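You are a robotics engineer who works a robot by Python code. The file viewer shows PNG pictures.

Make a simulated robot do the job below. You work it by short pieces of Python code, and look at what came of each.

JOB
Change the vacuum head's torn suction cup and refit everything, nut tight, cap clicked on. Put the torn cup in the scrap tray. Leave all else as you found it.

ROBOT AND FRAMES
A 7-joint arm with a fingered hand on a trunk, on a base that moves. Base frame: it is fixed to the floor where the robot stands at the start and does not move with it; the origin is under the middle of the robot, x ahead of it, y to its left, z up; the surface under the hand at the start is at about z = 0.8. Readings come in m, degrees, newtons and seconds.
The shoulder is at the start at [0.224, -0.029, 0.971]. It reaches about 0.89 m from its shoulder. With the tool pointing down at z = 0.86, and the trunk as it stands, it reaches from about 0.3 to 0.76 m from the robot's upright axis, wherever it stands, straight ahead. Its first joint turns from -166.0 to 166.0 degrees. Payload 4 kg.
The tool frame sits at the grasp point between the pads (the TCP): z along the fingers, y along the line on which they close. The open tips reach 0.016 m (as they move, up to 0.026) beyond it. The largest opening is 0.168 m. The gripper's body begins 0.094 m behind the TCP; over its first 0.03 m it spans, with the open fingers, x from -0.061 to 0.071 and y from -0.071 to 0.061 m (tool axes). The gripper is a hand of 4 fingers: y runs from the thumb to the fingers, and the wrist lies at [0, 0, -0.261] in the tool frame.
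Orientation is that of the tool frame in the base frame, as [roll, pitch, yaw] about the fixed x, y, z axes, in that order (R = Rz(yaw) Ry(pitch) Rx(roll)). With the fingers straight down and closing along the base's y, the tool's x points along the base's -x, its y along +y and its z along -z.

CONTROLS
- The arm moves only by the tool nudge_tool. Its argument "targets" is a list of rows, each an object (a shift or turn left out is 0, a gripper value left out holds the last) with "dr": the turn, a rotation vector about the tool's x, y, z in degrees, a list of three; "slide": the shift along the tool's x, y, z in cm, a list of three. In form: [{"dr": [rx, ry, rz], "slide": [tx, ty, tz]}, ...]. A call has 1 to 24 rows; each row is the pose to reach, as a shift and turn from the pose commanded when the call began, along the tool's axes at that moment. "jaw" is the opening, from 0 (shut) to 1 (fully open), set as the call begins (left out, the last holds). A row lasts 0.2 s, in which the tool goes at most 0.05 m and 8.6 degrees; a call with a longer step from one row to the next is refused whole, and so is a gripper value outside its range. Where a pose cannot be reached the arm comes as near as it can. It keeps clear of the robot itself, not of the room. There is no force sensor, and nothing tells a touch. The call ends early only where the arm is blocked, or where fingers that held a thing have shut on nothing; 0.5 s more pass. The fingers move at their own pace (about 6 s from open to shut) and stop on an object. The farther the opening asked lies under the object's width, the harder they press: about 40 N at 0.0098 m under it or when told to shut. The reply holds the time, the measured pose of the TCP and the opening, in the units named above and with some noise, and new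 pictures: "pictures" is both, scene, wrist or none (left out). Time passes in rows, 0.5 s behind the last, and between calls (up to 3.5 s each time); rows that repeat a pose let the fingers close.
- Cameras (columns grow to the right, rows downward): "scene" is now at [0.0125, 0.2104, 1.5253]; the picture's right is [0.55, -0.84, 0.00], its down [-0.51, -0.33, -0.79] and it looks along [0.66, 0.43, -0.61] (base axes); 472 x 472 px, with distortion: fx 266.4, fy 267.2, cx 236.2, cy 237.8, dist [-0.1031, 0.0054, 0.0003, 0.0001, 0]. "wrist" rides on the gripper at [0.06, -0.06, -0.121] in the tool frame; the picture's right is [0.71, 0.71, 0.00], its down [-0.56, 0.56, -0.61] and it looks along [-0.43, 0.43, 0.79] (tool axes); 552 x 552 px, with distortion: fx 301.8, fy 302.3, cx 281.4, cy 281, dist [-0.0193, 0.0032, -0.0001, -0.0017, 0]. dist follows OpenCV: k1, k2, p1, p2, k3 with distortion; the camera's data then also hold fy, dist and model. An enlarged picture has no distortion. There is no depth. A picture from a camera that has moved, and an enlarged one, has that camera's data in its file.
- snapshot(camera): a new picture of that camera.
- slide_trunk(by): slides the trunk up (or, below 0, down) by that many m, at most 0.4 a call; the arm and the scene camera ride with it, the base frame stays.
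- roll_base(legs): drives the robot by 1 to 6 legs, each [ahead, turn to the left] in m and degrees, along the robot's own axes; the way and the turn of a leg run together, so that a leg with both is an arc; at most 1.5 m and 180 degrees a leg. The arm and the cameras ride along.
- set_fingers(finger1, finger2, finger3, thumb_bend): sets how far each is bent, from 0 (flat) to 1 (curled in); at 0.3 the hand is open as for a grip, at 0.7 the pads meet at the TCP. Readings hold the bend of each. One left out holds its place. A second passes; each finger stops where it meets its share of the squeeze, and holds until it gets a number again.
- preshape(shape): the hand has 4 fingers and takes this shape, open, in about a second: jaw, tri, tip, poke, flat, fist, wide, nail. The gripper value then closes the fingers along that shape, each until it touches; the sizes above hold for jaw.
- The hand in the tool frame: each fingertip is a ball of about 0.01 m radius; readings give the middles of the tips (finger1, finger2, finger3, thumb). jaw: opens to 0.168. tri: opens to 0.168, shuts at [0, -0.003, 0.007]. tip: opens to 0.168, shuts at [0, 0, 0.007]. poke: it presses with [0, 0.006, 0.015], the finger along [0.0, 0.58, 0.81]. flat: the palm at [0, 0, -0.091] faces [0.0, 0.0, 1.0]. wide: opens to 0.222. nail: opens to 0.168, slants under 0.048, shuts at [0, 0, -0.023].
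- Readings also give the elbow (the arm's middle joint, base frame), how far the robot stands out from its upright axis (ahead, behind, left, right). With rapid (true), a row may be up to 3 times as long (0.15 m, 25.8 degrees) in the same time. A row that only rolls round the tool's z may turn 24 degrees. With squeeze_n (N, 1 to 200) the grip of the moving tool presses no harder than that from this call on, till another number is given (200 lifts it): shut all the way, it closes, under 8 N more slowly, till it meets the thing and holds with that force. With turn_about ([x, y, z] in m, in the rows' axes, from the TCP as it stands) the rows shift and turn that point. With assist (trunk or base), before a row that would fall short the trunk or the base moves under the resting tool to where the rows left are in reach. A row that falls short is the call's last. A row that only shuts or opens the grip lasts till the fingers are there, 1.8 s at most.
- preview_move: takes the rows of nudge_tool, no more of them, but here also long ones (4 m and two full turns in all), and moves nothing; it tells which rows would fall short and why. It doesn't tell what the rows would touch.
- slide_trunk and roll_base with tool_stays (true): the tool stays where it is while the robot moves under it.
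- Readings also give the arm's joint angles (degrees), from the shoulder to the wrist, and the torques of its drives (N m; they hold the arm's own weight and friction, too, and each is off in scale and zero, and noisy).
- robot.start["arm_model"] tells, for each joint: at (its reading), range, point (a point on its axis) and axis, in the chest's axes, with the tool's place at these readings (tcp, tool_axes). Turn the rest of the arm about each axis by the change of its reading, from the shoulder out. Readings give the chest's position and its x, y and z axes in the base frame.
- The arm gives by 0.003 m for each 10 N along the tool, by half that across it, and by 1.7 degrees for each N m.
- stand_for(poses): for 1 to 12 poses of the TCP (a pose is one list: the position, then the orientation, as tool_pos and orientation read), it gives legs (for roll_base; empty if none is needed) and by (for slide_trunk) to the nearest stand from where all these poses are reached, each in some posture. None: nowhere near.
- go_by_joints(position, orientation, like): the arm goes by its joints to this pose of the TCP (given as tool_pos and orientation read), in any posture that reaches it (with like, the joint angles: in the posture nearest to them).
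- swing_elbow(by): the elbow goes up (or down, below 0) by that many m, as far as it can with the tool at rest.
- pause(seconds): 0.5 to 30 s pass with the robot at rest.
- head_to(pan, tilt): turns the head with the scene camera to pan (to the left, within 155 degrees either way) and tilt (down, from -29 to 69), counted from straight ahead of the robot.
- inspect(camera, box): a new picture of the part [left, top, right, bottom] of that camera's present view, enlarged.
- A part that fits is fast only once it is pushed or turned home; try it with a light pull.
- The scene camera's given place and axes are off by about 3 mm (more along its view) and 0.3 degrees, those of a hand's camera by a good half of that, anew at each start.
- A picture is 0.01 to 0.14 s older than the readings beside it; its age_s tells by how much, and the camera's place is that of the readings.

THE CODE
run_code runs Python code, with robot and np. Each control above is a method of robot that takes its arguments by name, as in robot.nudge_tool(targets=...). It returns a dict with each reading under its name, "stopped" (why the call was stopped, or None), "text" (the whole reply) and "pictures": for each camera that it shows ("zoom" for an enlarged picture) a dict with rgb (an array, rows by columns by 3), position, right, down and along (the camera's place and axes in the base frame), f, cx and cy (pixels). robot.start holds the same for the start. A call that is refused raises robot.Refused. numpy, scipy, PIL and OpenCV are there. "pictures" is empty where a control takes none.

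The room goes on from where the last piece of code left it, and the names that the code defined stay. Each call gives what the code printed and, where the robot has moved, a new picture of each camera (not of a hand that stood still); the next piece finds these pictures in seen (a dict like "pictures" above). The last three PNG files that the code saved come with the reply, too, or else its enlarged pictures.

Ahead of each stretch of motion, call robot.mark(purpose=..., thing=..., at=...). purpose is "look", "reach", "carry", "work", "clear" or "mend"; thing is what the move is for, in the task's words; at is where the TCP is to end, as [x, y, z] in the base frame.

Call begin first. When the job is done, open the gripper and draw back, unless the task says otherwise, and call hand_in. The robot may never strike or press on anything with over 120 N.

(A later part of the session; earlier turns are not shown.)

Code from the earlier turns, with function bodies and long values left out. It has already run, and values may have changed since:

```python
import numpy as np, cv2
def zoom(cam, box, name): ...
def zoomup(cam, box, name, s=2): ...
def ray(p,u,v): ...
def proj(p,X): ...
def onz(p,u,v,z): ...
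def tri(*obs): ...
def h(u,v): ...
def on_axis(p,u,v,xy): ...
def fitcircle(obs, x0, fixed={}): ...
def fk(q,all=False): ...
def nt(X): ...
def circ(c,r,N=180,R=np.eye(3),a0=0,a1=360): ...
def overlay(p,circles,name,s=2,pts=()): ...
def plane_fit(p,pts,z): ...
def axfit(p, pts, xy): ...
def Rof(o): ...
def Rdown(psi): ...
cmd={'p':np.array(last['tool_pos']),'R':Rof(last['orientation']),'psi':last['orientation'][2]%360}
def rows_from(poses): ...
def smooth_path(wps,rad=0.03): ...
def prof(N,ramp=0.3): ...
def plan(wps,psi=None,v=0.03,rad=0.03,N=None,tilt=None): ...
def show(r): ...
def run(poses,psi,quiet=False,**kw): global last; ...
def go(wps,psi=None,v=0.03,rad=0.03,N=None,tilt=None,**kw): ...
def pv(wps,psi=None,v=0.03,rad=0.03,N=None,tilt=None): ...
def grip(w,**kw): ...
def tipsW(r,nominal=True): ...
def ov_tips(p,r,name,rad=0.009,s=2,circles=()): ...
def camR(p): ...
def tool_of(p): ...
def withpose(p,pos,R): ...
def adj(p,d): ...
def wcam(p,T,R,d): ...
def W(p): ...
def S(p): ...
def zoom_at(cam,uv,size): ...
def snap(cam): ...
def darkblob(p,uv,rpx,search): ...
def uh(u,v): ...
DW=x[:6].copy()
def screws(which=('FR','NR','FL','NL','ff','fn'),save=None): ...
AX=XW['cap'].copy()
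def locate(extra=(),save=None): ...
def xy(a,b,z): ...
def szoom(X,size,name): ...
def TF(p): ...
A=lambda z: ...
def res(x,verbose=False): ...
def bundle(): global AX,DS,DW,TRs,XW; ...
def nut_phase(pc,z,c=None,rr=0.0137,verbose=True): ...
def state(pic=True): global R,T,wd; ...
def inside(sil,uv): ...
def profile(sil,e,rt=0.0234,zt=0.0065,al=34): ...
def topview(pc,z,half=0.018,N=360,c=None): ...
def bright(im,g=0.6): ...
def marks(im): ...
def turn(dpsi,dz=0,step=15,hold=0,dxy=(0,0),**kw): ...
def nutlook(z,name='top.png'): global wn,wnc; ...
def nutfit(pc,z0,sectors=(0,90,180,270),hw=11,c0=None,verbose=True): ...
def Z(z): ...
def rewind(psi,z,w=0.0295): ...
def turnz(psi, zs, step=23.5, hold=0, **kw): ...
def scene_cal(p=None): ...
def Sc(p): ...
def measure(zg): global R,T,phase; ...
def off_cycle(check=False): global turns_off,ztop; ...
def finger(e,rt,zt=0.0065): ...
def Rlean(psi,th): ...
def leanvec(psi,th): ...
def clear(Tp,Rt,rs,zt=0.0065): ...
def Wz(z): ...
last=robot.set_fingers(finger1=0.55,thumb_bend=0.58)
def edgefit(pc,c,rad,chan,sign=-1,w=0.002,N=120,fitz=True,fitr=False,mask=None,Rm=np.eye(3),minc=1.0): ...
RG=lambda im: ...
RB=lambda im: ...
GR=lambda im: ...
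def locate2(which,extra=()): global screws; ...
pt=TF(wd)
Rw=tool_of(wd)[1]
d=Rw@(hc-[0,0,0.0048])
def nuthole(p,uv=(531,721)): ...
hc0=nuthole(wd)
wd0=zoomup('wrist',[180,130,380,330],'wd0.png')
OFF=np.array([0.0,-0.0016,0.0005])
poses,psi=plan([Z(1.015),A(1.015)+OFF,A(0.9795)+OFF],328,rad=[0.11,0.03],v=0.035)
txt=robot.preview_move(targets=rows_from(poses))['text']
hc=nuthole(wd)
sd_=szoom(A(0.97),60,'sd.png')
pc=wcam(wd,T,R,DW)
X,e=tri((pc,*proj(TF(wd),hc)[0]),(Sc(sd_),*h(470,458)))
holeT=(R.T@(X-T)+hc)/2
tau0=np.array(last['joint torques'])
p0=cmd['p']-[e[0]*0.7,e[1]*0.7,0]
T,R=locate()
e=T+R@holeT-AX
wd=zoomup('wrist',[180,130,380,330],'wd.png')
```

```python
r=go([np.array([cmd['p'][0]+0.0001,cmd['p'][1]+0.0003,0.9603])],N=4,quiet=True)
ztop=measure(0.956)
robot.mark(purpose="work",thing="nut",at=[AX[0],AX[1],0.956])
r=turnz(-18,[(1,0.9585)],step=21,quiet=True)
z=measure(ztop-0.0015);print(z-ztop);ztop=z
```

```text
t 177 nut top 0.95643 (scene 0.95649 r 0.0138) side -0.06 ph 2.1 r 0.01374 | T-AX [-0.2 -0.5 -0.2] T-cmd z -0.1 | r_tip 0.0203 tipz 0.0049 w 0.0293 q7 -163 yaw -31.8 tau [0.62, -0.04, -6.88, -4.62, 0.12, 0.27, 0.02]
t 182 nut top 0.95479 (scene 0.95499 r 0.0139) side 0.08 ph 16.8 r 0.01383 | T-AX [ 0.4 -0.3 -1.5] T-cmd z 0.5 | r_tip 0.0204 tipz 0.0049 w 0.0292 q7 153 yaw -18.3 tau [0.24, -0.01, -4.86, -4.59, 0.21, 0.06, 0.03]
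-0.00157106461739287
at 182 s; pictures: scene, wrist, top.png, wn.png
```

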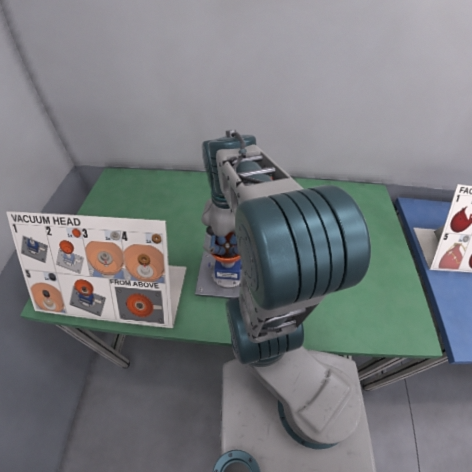

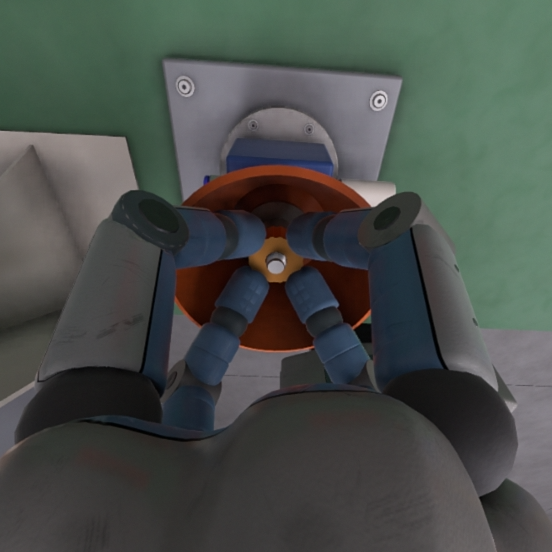

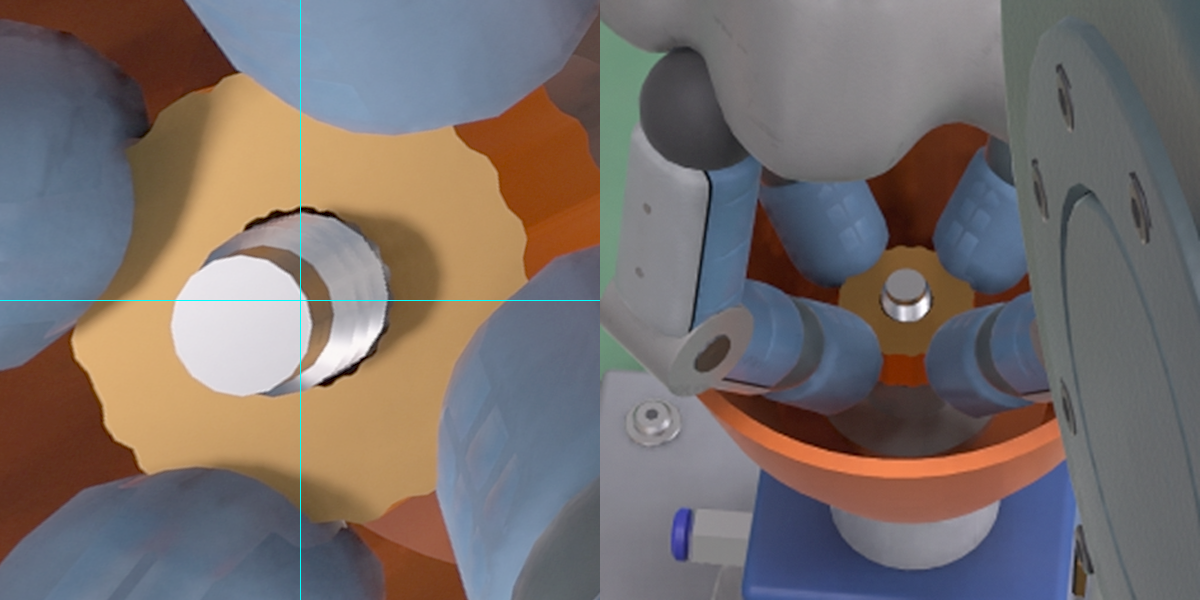

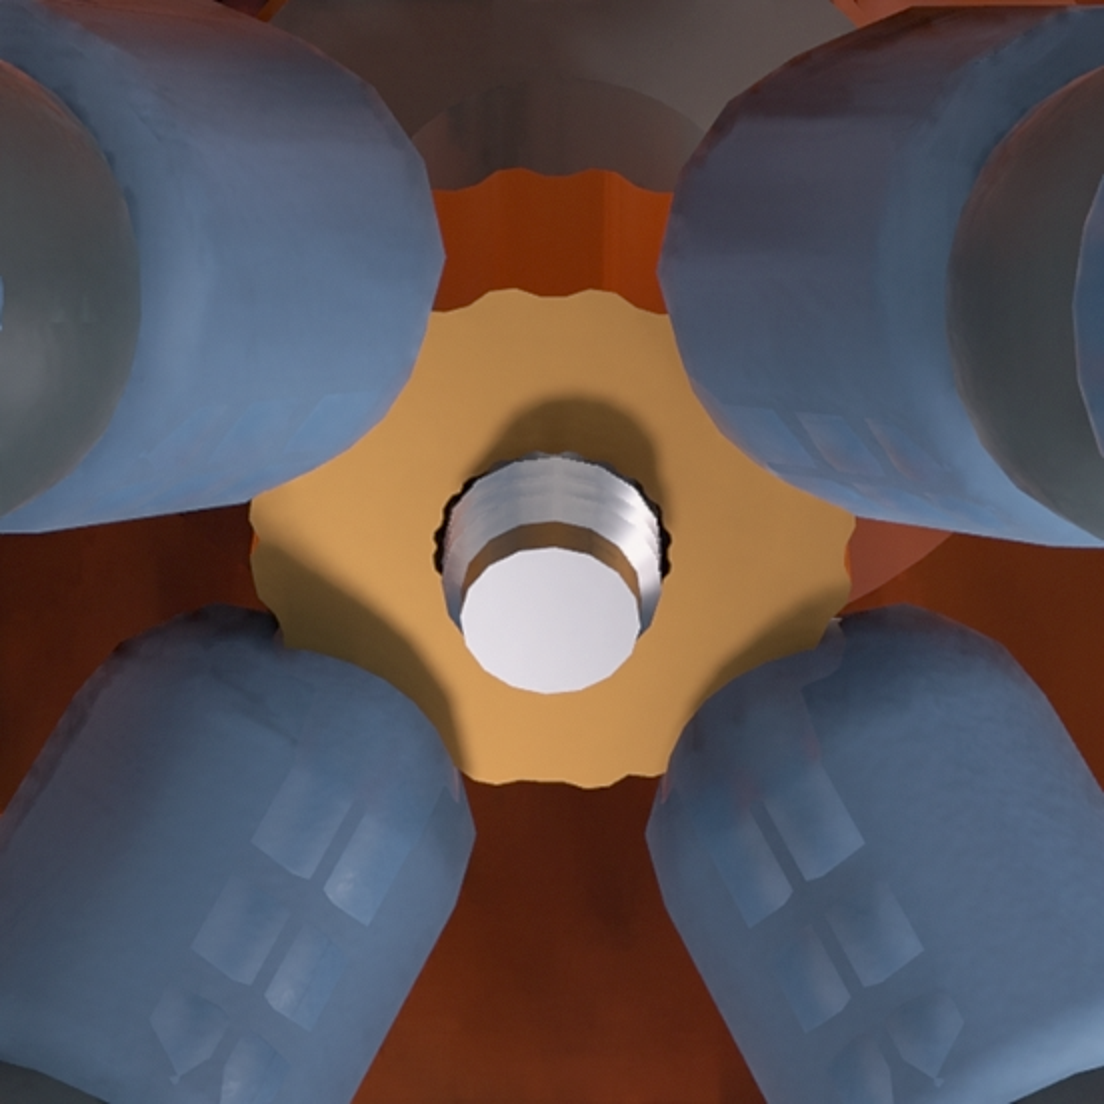

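```python
def on_cycle(zg,dpsi=-357,sq=7):
    global ztop
    wopen=max(0.0305,last['width']+0.005);zr=0.961+(wopen-0.029)*0.62
    r=turnz(331,[(0.08,zr),(1,zr)],hold=1,jaw=wopen/0.168,squeeze_n=5,quiet=True)
    if r['stopped']: return False
    if wopen>0.032: r=run([(Z(0.9603),cmd['R'])],cmd['psi'],jaw=0.029/0.168,quiet=True)
    z0=min(cmd['p'][2],0.9595)
    r=run([(Z(z),cmd['R']) for z in np.linspace(z0-0.001,zg,3)],cmd['psi'],jaw=0.021/0.168,squeeze_n=5,quiet=True)
    measure(ztop)
    if np.linalg.norm(np.array(last['fingertips'])[:,:2],axis=1).mean()<0.019: print('slid');return False
    r=turnz(331+dpsi,[(1,zg+0.0015*dpsi/360)],step=23,quiet=True,jaw=0.021/0.168,squeeze_n=sq)
    z=measure(ztop+0.0015*dpsi/360);d=z-ztop;ztop=z;print('moved',d)
    return (not r['stopped']) and -0.0019<d<-0.0011
ok=on_cycle(0.958)
if ok: ok=on_cycle(0.9567)
print(ok)
```

```text
t 188 nut top 0.95489 (scene 0.95475 r 0.0139) side 0.03 ph 16.2 r 0.01378 | T-AX [ 0.3 -0.1 -0.9] T-cmd z 1.6 | r_tip 0.0216 tipz 0.0056 w 0.0285 q7 -166 yaw -29.0 tau [0.24, -0.48, -6.68, -4.9, 0.06, -0.06, 0.02]
t 192 nut top 0.95338 (scene 0.95326 r 0.0139) side 0.01 ph 17.1 r 0.01380 | T-AX [ 0.5  0.  -2.9] T-cmd z 1.0 | r_tip 0.0214 tipz 0.0053 w 0.0281 q7 160 yaw -26.0 tau [0.34, 0.2, -4.5, -4.36, -0.09, -0.06, 0.01]
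moved -0.0015695291506739872
t 198 nut top 0.95326 (scene 0.95323 r 0.0139) side 0.13 ph 16.2 r 0.01384 | T-AX [ 0.3 -0.1 -1.8] T-cmd z 1.9 | r_tip 0.0213 tipz 0.0050 w 0.0302 q7 -166 yaw -28.9 tau [-0.19, -0.71, -5.33, -3.53, 0.04, -0.28, 0.0]
t 203 nut top 0.95211 (scene 0.95152 r 0.0140) side 0.19 ph 17.5 r 0.01377 | T-AX [ 0.  -0.1 -3.2] T-cmd z 2.0 | r_tip 0.0212 tipz 0.0054 w 0.0286 q7 161 yaw -26.0 tau [-0.2, -0.24, -3.32, -3.85, 0.08, -0.16, 0.05]
moved -0.0015084910521377948
True
at 203 s; pictures: scene, wrist, top.png, wn.png
```

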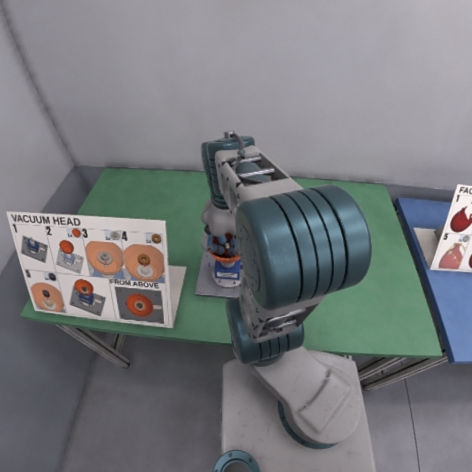

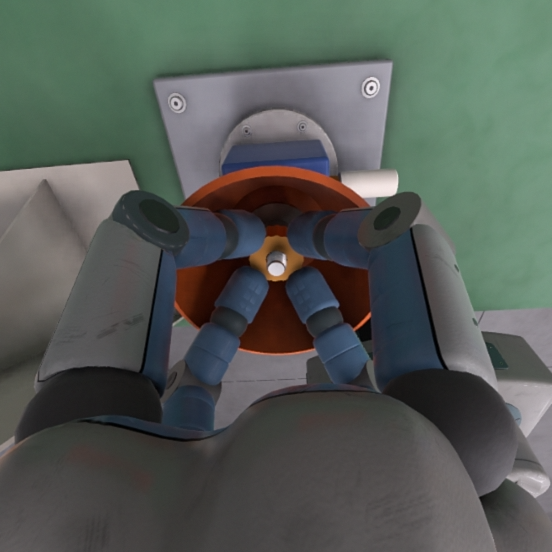

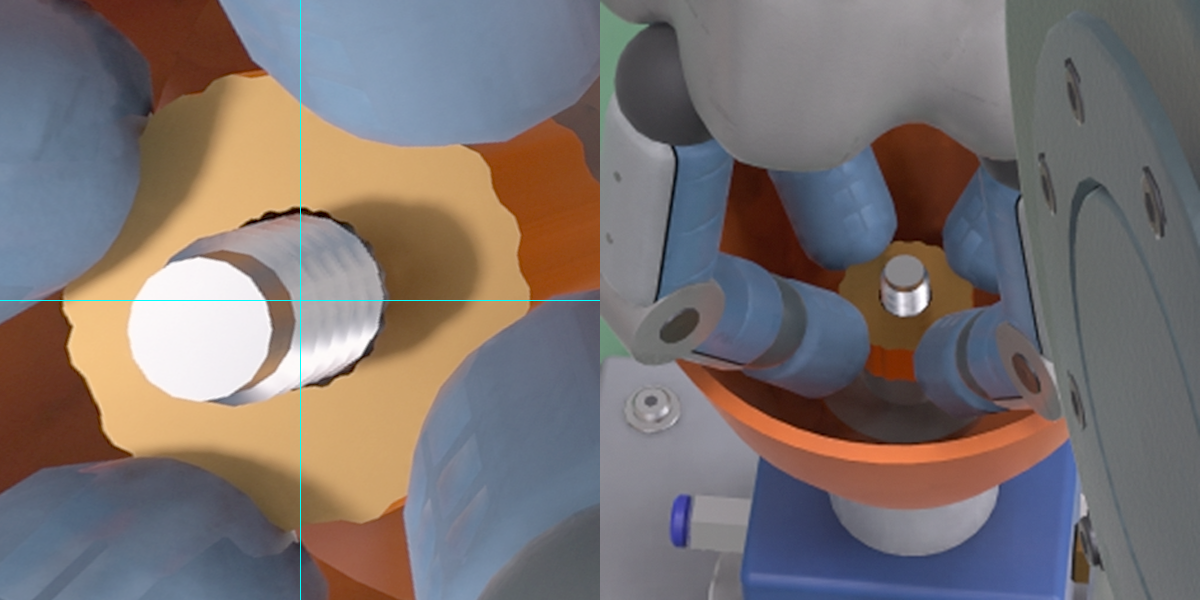

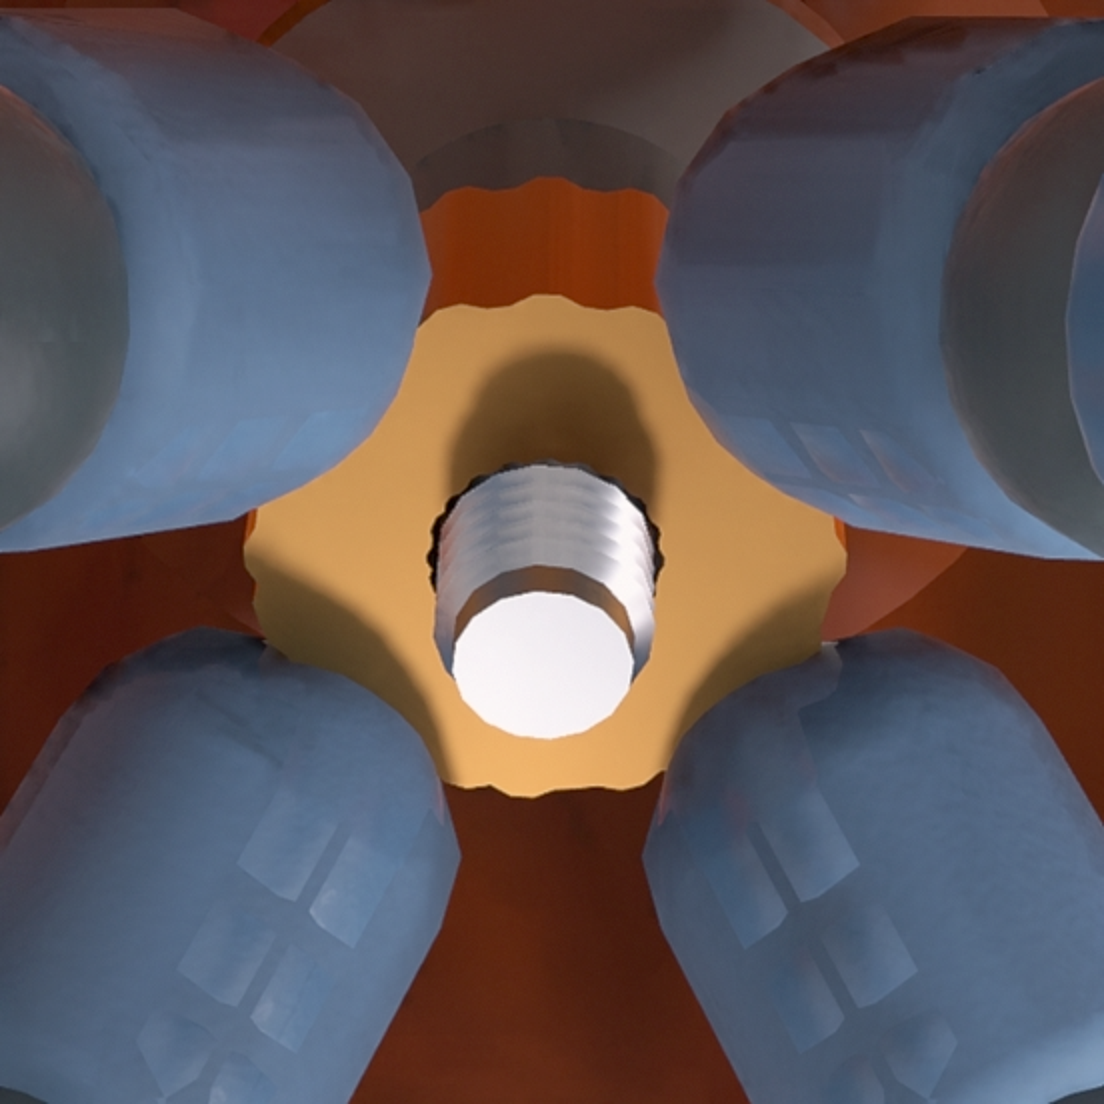

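```python
def regrip(back,zg=0.9535):
    wopen=max(0.0305,last['width']+0.0045);zr=0.9607+(wopen-0.029)*0.62
    r=turnz(cmd['psi']+back,[(0.1,zr),(1,zr)],hold=1,jaw=wopen/0.168,squeeze_n=5,quiet=True)
    measure(ztop)
    r=run([(Z(z),cmd['R']) for z in (0.960,0.958,0.9565)],cmd['psi'],jaw=min(0.0288,wopen-0.0031)/0.168,quiet=True)
    measure(ztop)
    r=run([(Z(z),cmd['R']) for z in np.linspace(0.956,zg,4)],cmd['psi'],jaw=0.021/0.168,squeeze_n=5,quiet=True)
    measure(ztop)
    return np.linalg.norm(np.array(last['fingertips'])[:,:2],axis=1).mean()>0.019
if regrip(287):
    r=turnz(cmd['psi']-287,[(1,0.953)],step=20,quiet=True,jaw=0.021/0.168,squeeze_n=7)
    z=measure(ztop-0.0012);print(z-ztop);ztop=z
```

```text
t 207 nut top 0.95237 (scene 0.95182 r 0.0139) side -0.11 ph 17.5 r 0.01379 | T-AX [ 0.  -0.6  2.7] T-cmd z -0.1 | r_tip 0.0259 tipz 0.0064 w 0.0322 q7 -99 yaw -98.9 tau [-0.4, -0.9, -7.02, -5.35, 0.1, -0.07, -0.04]
t 208 nut top 0.95220 (scene 0.95200 r 0.0139) side 0.11 ph 17.5 r 0.01378 | T-AX [-0.  -0.8 -2.8] T-cmd z 1.1 | r_tip 0.0214 tipz 0.0052 w 0.0290 q7 -99 yaw -98.9 tau [0.51, -0.15, -5.86, -4.5, 0.2, 0.05, -0.04]
t 209 nut top 0.95214 (scene 0.95179 r 0.0139) side -0.06 ph 17.5 r 0.01384 | T-AX [-0.1 -0.9 -3.3] T-cmd z 3.6 | r_tip 0.0204 tipz 0.0050 w 0.0294 q7 -99 yaw -98.9 tau [-0.26, -0.74, -3.07, -2.71, 0.1, -0.3, 0.02]
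t 213 nut top 0.95077 (scene 0.95041 r 0.0139) side 0.07 ph 2.2 r 0.01380 | T-AX [ 0.4 -0.2 -4.8] T-cmd z 2.6 | r_tip 0.0199 tipz 0.0047 w 0.0302 q7 160 yaw -25.7 tau [0.36, 0.56, -2.95, -3.18, 0.23, -0.47, 0.15]
-0.0012226826322786488
at 213 s; pictures: scene, wrist, top.png, wn.png
```

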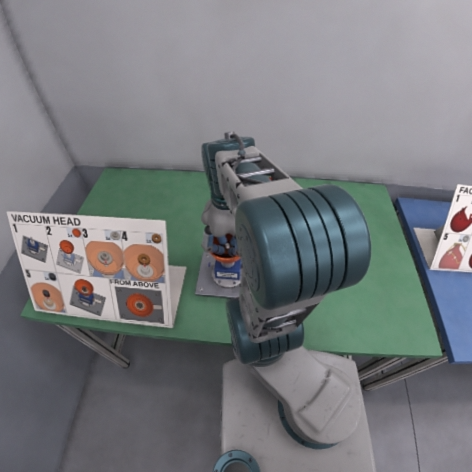

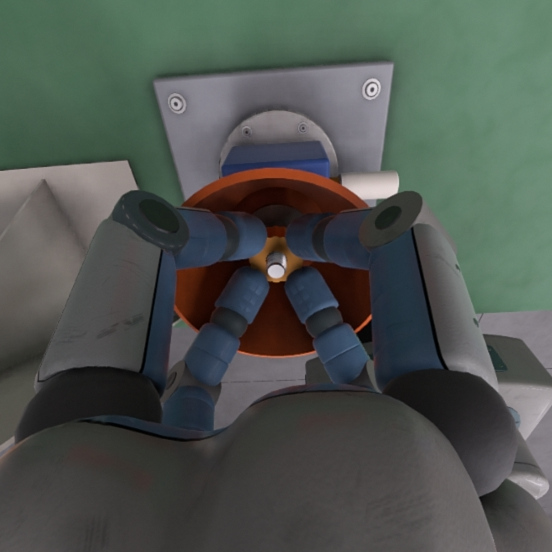

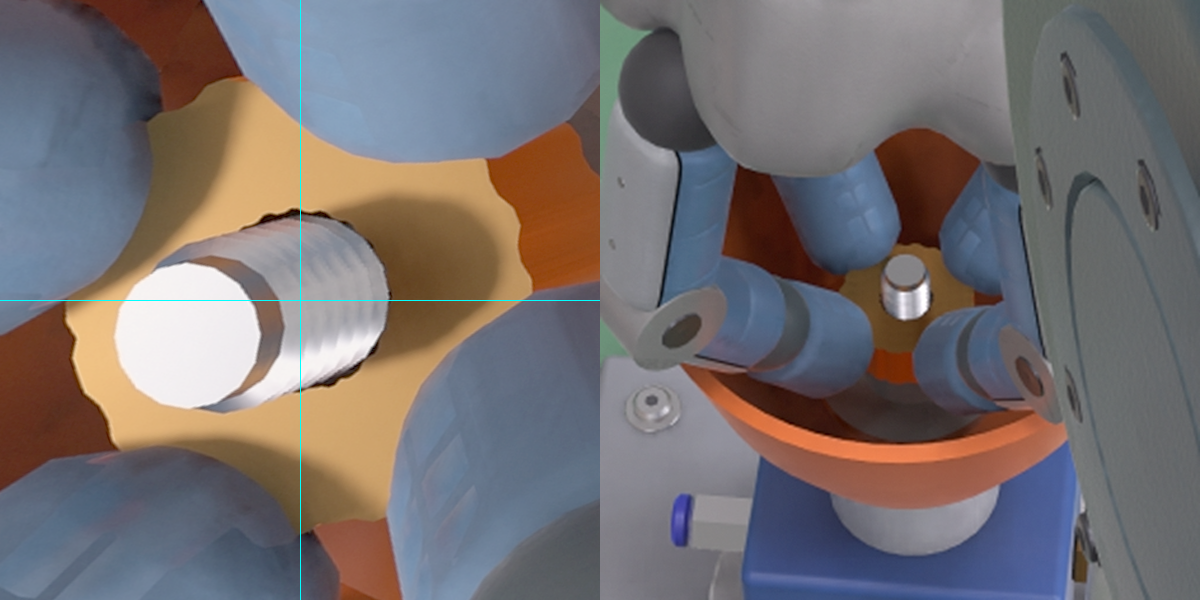

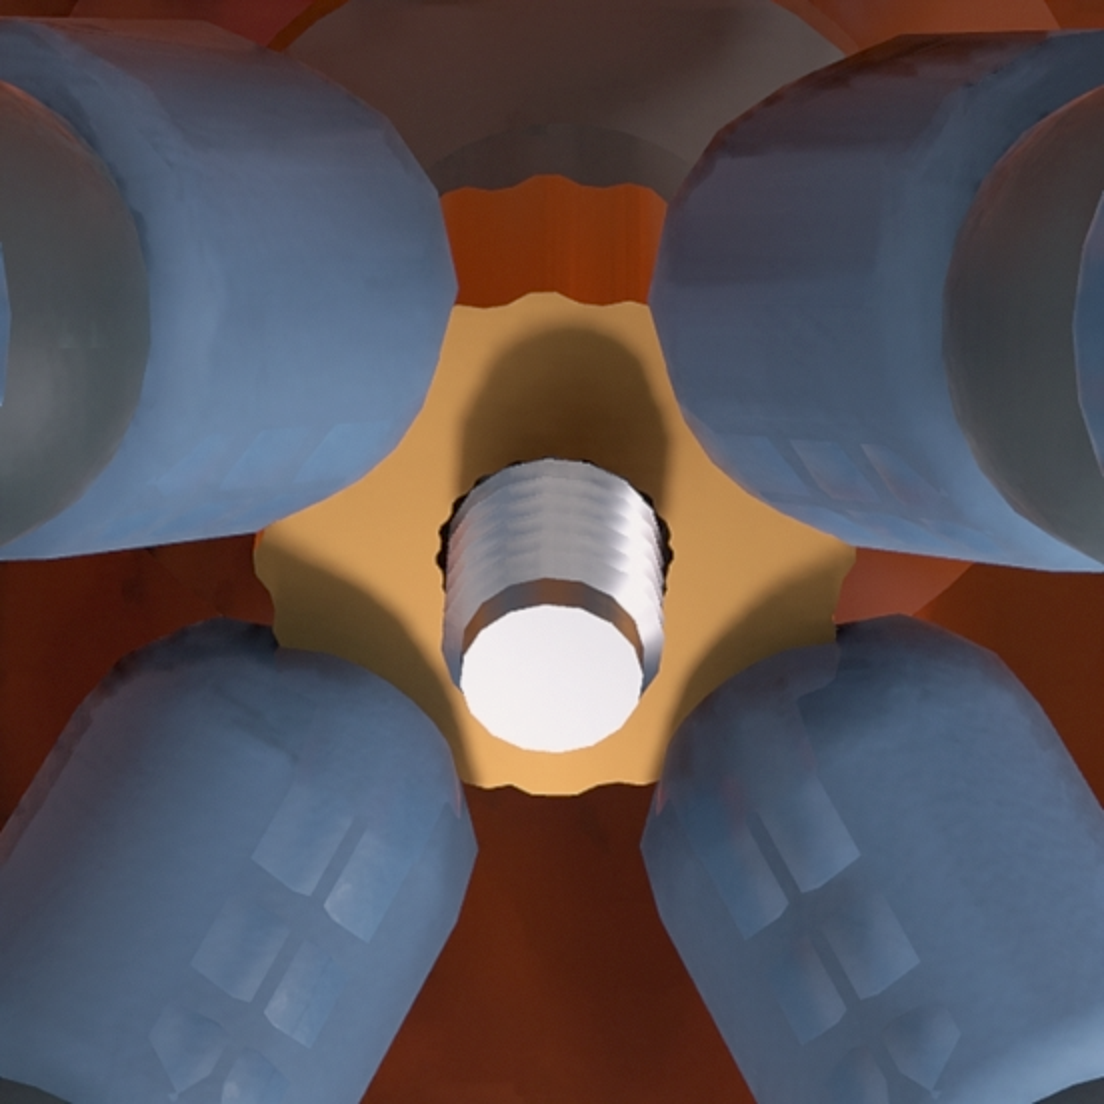

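```python
def step_cw(a,sq=7,dz=0):
    global ztop
    ph0=phase;y0=last['orientation'][2]
    r=turnz(cmd['psi']-a,[(1,cmd['p'][2]+dz)],step=12,quiet=True,jaw=0.021/0.168,squeeze_n=sq)
    ztop=measure(0.9503);dy=(last['orientation'][2]-y0+180)%360-180
    slip=(phase-ph0-dy+9)%18-9;print('    hand %.1f, slip mod 18: %.1f'%(dy,slip));return slip
if regrip(180):
    s_=step_cw(65)
```

```text
t 215 nut top 0.95096 (scene 0.95056 r 0.0139) side -0.02 ph 2.5 r 0.01378 | T-AX [-0.2 -0.4  3.4] T-cmd z -0.4 | r_tip 0.0268 tipz 0.0068 w 0.0352 q7 -1 yaw 154.1 tau [0.49, 0.46, -5.36, -5.58, -0.12, 0.03, -0.05]
t 216 nut top 0.95060 (scene 0.95066 r 0.0138) side -0.03 ph 2.5 r 0.01384 | T-AX [-0.  -0.  -3.3] T-cmd z 0.6 | r_tip 0.0201 tipz 0.0042 w 0.0334 q7 -1 yaw 154.0 tau [-0.82, -0.06, -3.98, -4.62, -0.09, 0.01, 0.01]
t 217 nut top 0.95067 (scene 0.95061 r 0.0139) side -0.17 ph 2.8 r 0.01380 | T-AX [-0.   0.3 -3.9] T-cmd z 3.0 | r_tip 0.0198 tipz 0.0042 w 0.0330 q7 -1 yaw 153.9 tau [0.23, -0.28, -2.15, -3.09, -0.07, -0.14, -0.04]
t 219 nut top 0.95062 (scene 0.95016 r 0.0140) side -0.03 ph 12.8 r 0.01379 | T-AX [ 0.6  0.1 -4.7] T-cmd z 2.3 | r_tip 0.0202 tipz 0.0041 w 0.0329 q7 57 yaw 89.0 tau [-0.19, 0.05, -3.09, -3.63, -0.13, -0.32, 0.07]
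    hand -64.9, slip mod 18: 2.9
at 219 s; pictures: scene, wrist, top.png, wn.png
```

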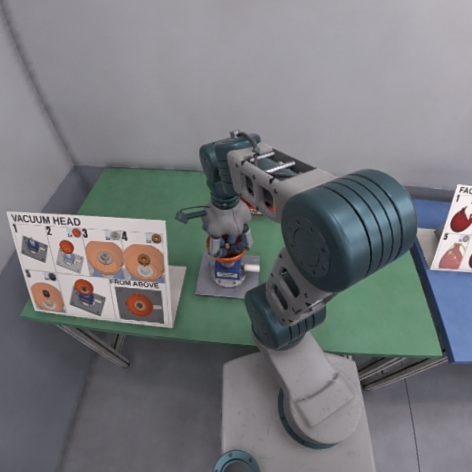

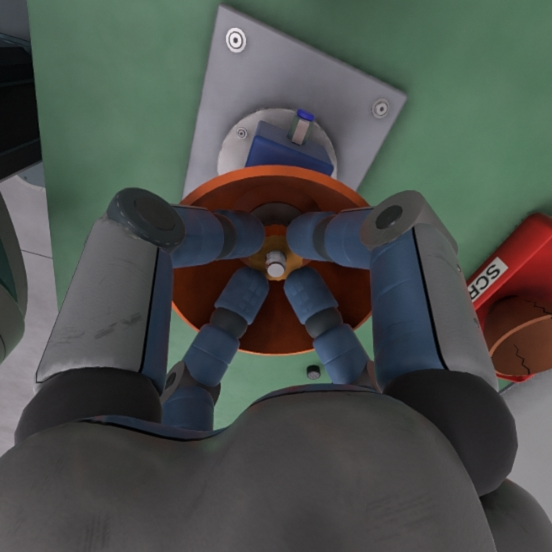

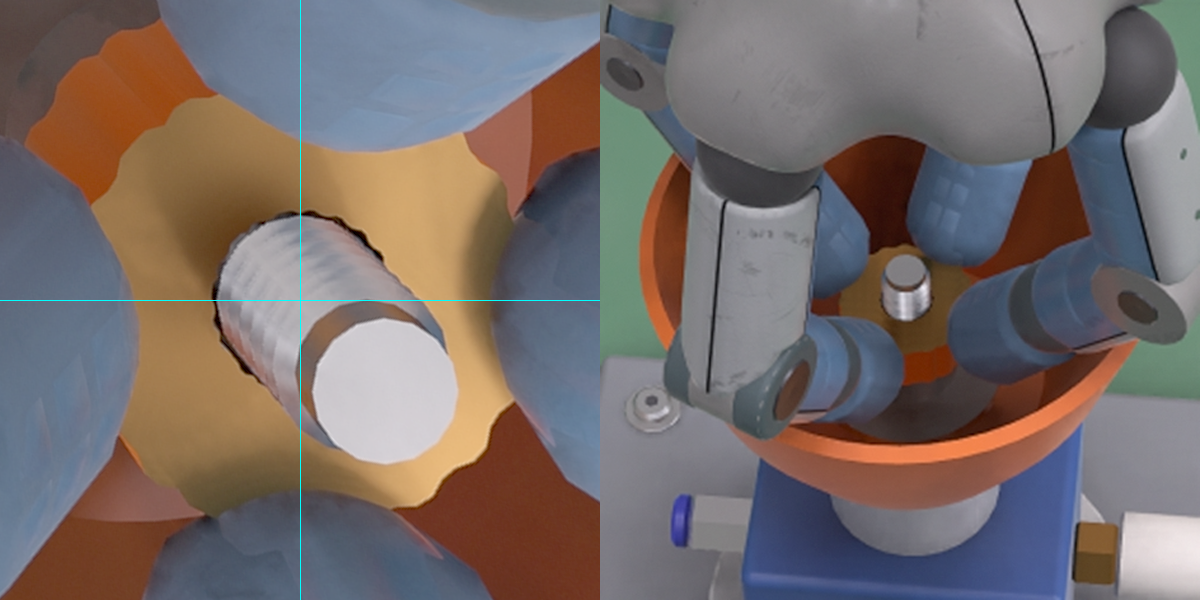

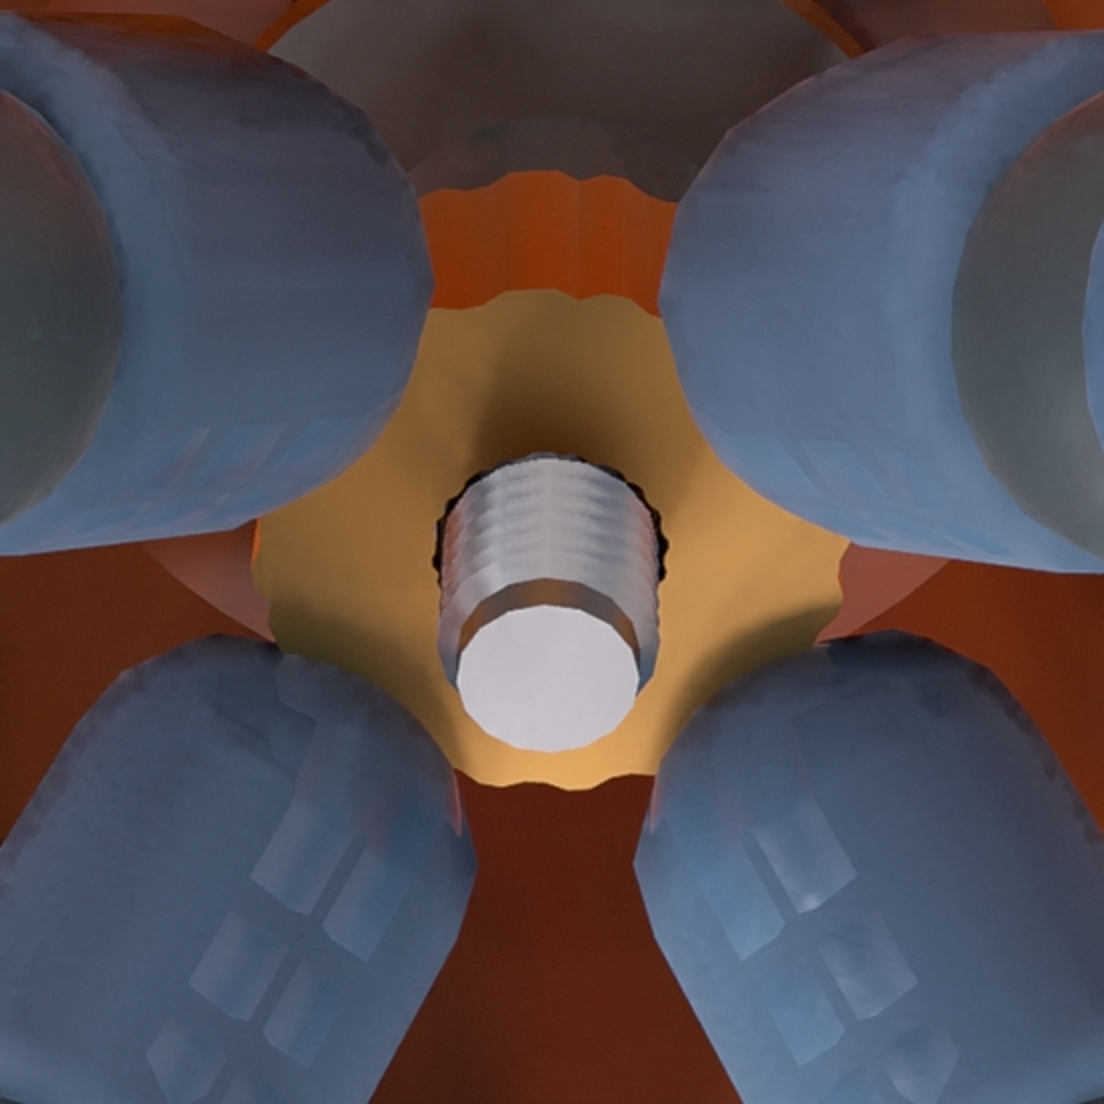

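```python
for i in range(4):
    s_=step_cw(12)
    rt=np.linalg.norm(np.array(last['fingertips'])[:,:2],axis=1).mean()
    if abs(s_)>3.5 or rt<0.0188: break
```

```text
t 220 nut top 0.95058 (scene 0.95037 r 0.0139) side -0.15 ph 1.0 r 0.01382 | T-AX [ 0.5  0.1 -4.3] T-cmd z 2.6 | r_tip 0.0205 tipz 0.0042 w 0.0333 q7 68 yaw 77.2 tau [-0.29, 0.02, -2.34, -3.09, -0.31, 0.59, 0.06]
    hand -11.8, slip mod 18: -0.0
t 221 nut top 0.95037 (scene 0.95037 r 0.0139) side -0.14 ph 7.4 r 0.01387 | T-AX [ 0.5  0.2 -4.2] T-cmd z 2.7 | r_tip 0.0200 tipz 0.0039 w 0.0333 q7 78 yaw 65.4 tau [-0.7, -0.72, -3.12, -2.69, -0.08, 0.41, 0.08]
    hand -11.8, slip mod 18: 0.2
t 222 nut top 0.95029 (scene 0.95023 r 0.0138) side -0.09 ph 13.9 r 0.01385 | T-AX [ 0.4  0.3 -4.3] T-cmd z 2.7 | r_tip 0.0196 tipz 0.0040 w 0.0332 q7 89 yaw 53.3 tau [-0.99, -0.19, -3.1, -3.95, -0.27, -0.29, 0.17]
    hand -12.1, slip mod 18: 0.6
t 223 nut top 0.95012 (scene 0.95086 r 0.0118) side -0.35 ph 4.1 r 0.01385 | T-AX [ 0.7 -0.  -4.4] T-cmd z 2.6 | r_tip 0.0196 tipz 0.0040 w 0.0332 q7 99 yaw 41.5 tau [-0.28, 0.22, -2.87, -2.95, -0.08, 0.43, 0.26]
    hand -11.8, slip mod 18: 2.0
at 223 s; pictures: scene, wrist, top.png, wn.png
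```

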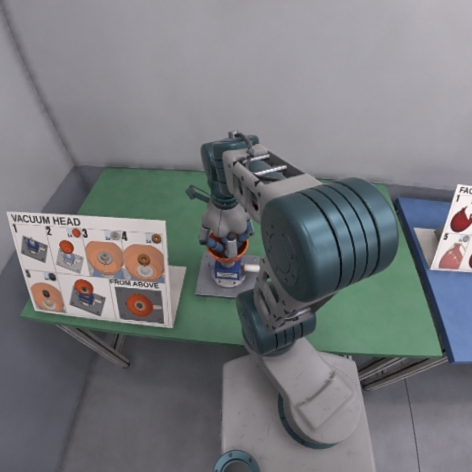

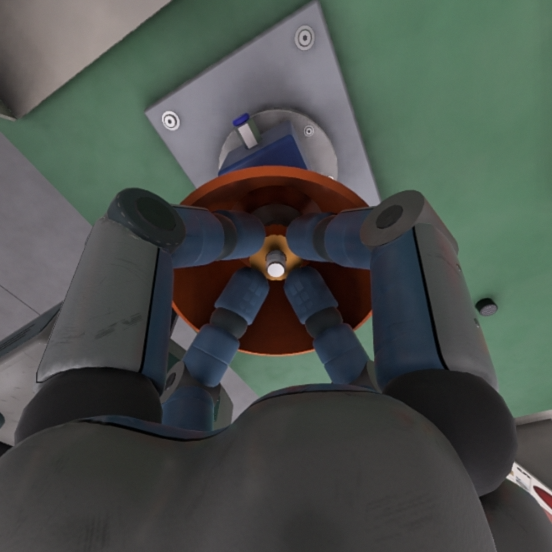

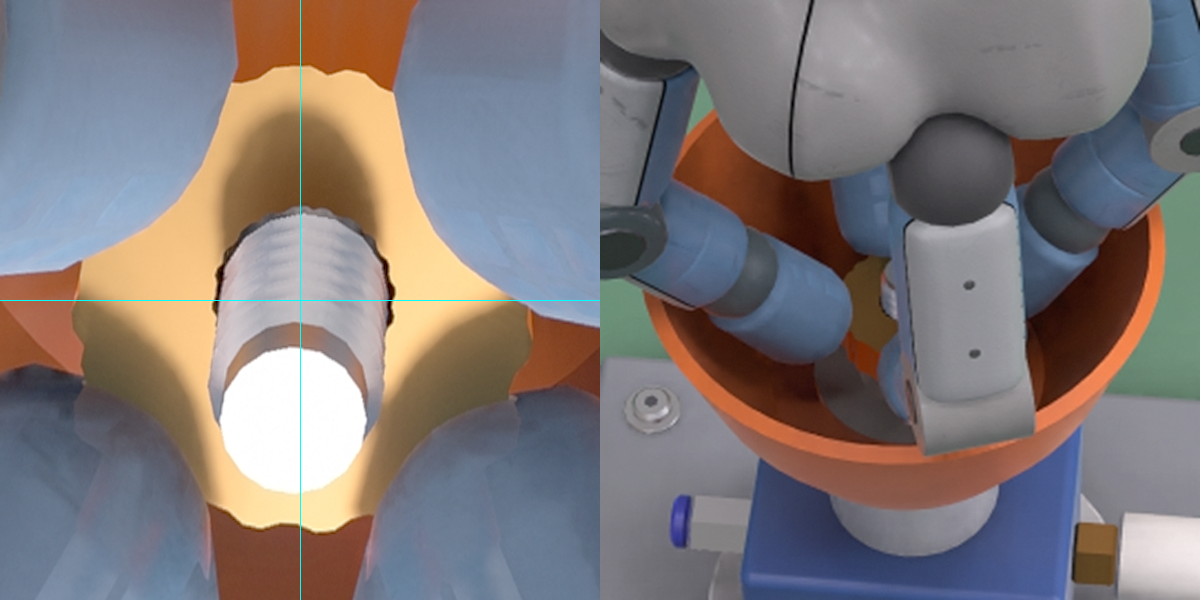

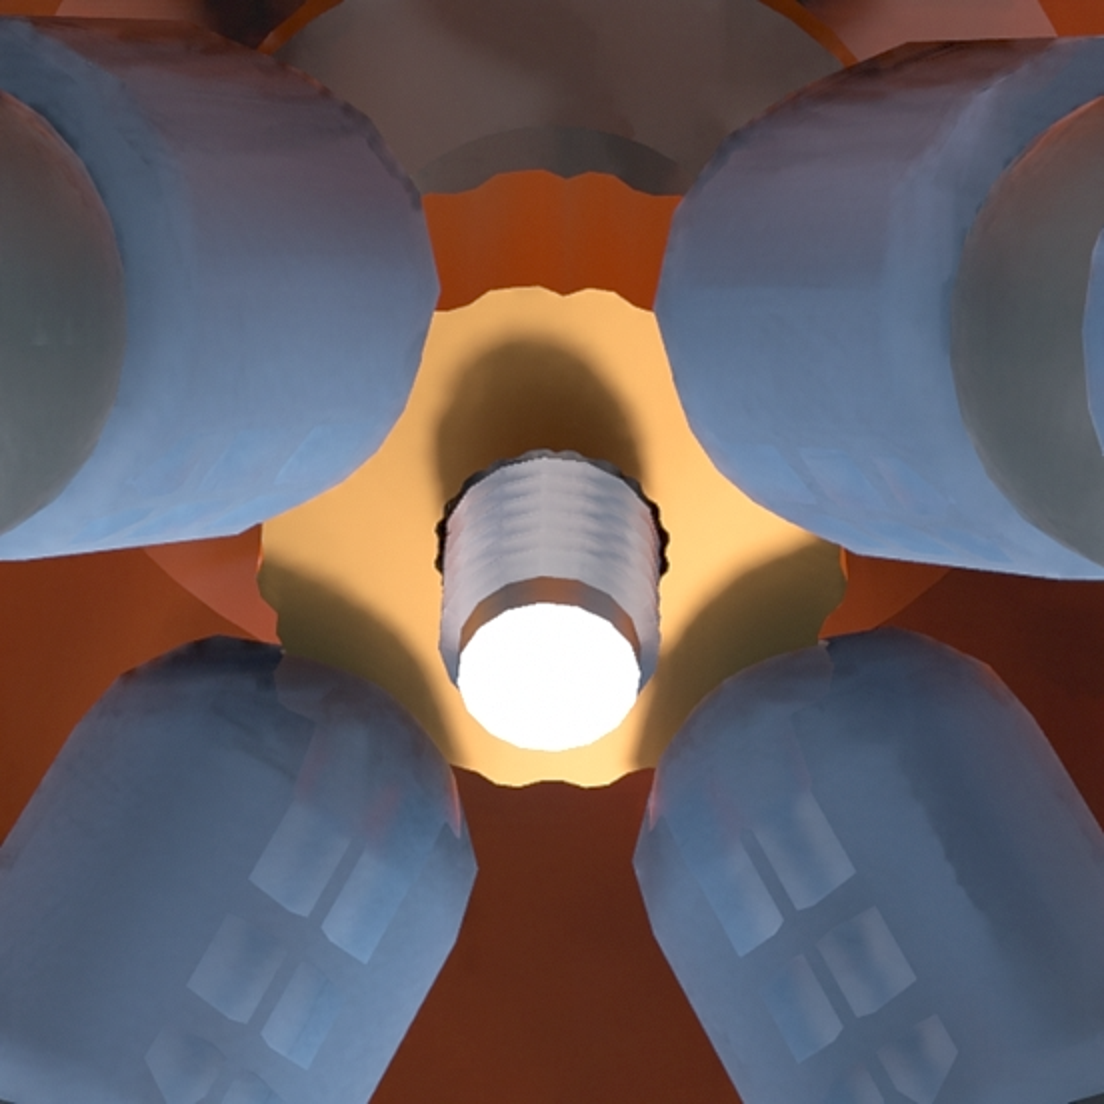

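```python
for i in range(3):
    s_=step_cw(10,sq=8)
    rt=np.linalg.norm(np.array(last['fingertips'])[:,:2],axis=1).mean()
    if abs(s_)>5 or rt<0.0186 or abs(last['joint torques'][6])>0.9: break
```

```text
t 224 nut top 0.95034 (scene 0.94334 r 0.0371) side -0.12 ph 0.9 r 0.01377 | T-AX [ 0.8  0.  -3.7] T-cmd z 3.2 | r_tip 0.0202 tipz 0.0041 w 0.0326 q7 108 yaw 31.6 tau [-0.85, -0.65, -3.18, -2.9, 0.03, 0.2, 0.16]
    hand -9.9, slip mod 18: 6.7
at 224 s; pictures: scene, wrist, top.png, wn.png
```

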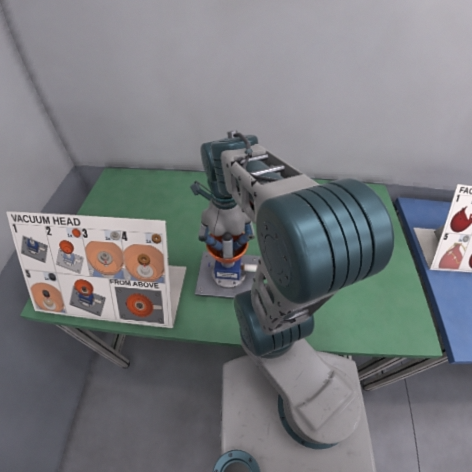

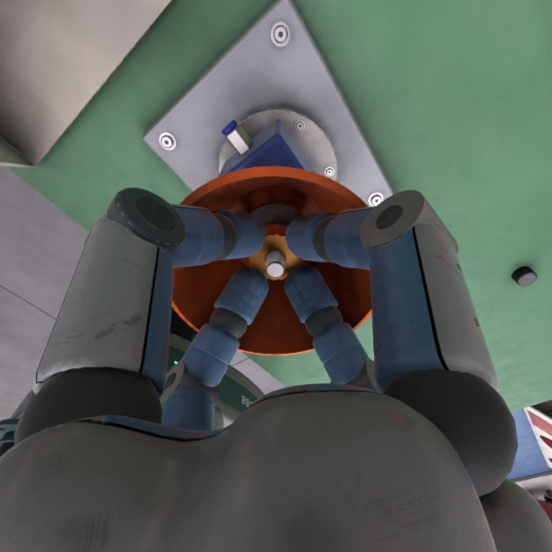

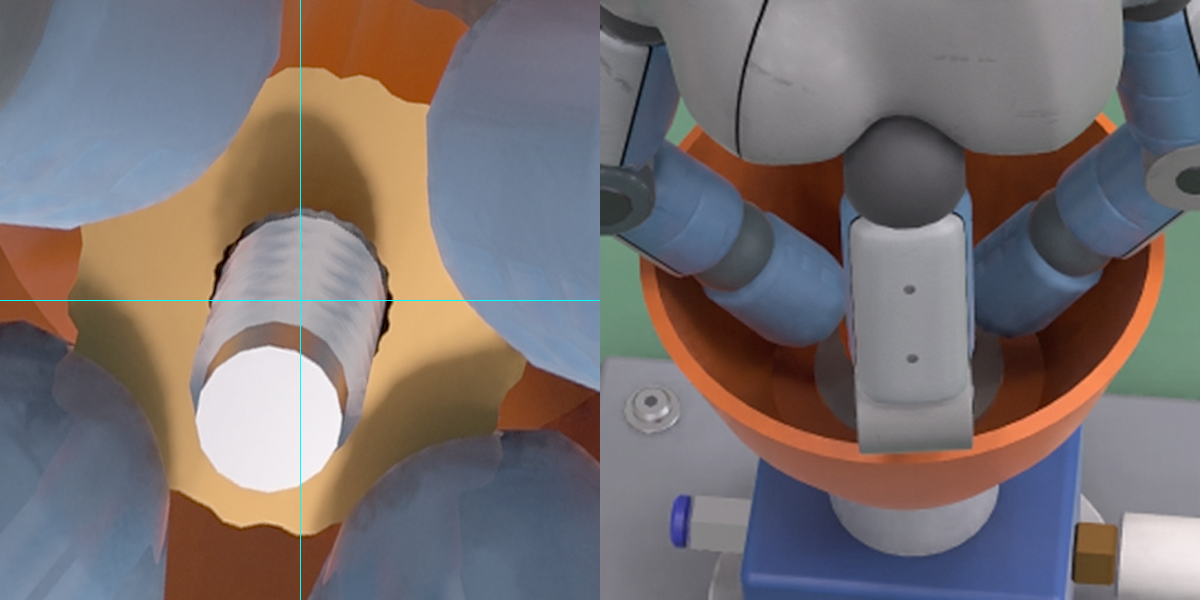

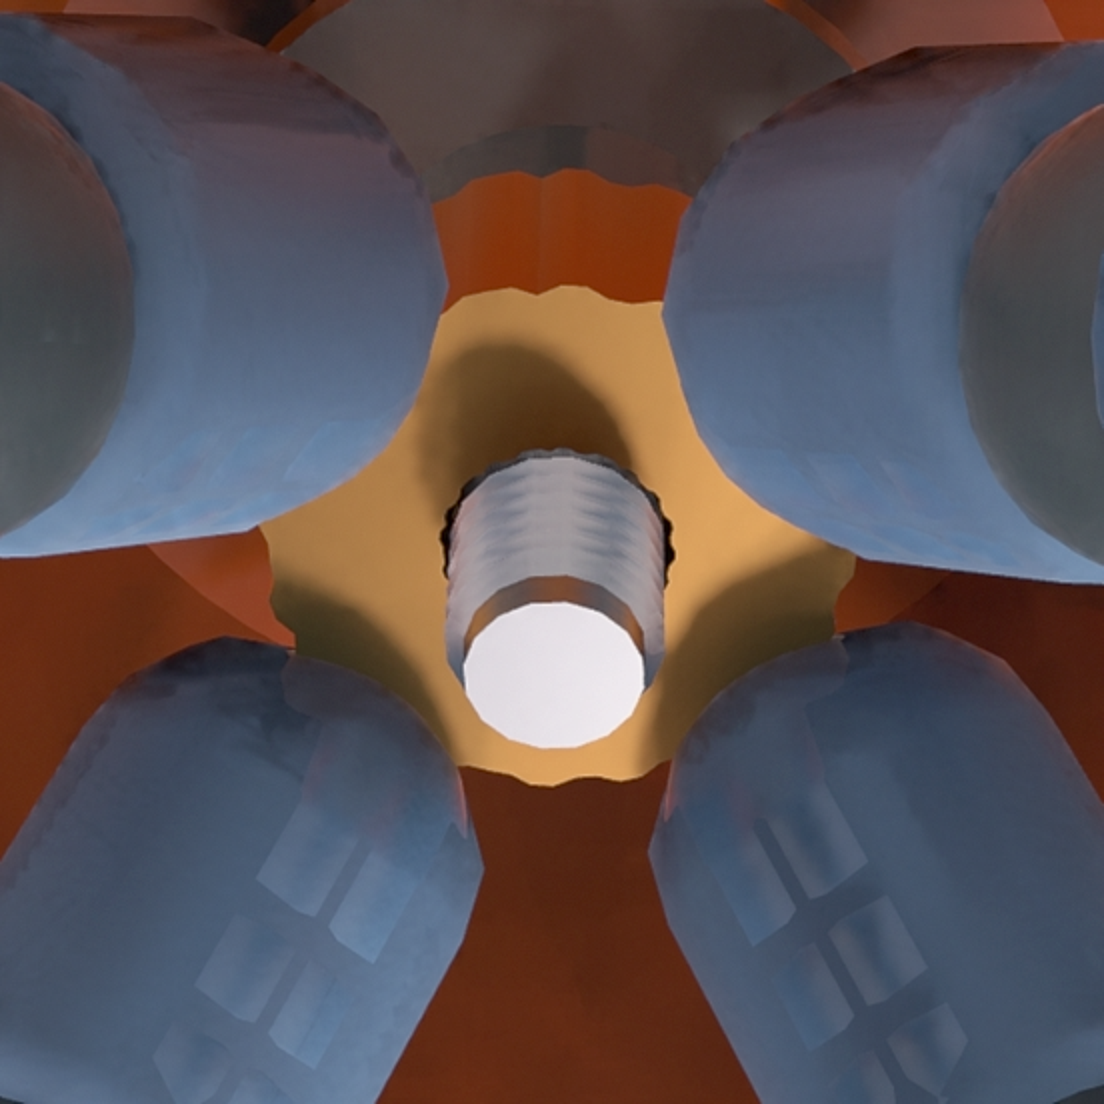

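```python
r=run([(Z(z),cmd['R']) for z in (0.952,0.9505)],cmd['psi'],quiet=True)
measure(0.9503)
s_=step_cw(12,sq=14)
```

```text
t 225 nut top 0.95018 (scene 0.94875 r 0.0382) side -0.21 ph 0.6 r 0.01379 | T-AX [ 1.   0.1 -4.1] T-cmd z 5.8 | r_tip 0.0196 tipz 0.0037 w 0.0323 q7 108 yaw 31.6 tau [-0.12, 0.08, -1.33, -2.28, 0.07, -0.27, 0.12]
t 226 nut top 0.95019 (scene 0.95038 r 0.0114) side -0.16 ph 9.5 r 0.01374 | T-AX [ 0.9 -0.  -5. ] T-cmd z 5.0 | r_tip 0.0200 tipz 0.0038 w 0.0328 q7 118 yaw 19.6 tau [-0.17, 0.84, -2.44, -2.6, 0.21, -0.6, 0.28]
    hand -12.0, slip mod 18: 2.9
at 226 s; pictures: scene, wrist, top.png, wn.png
```

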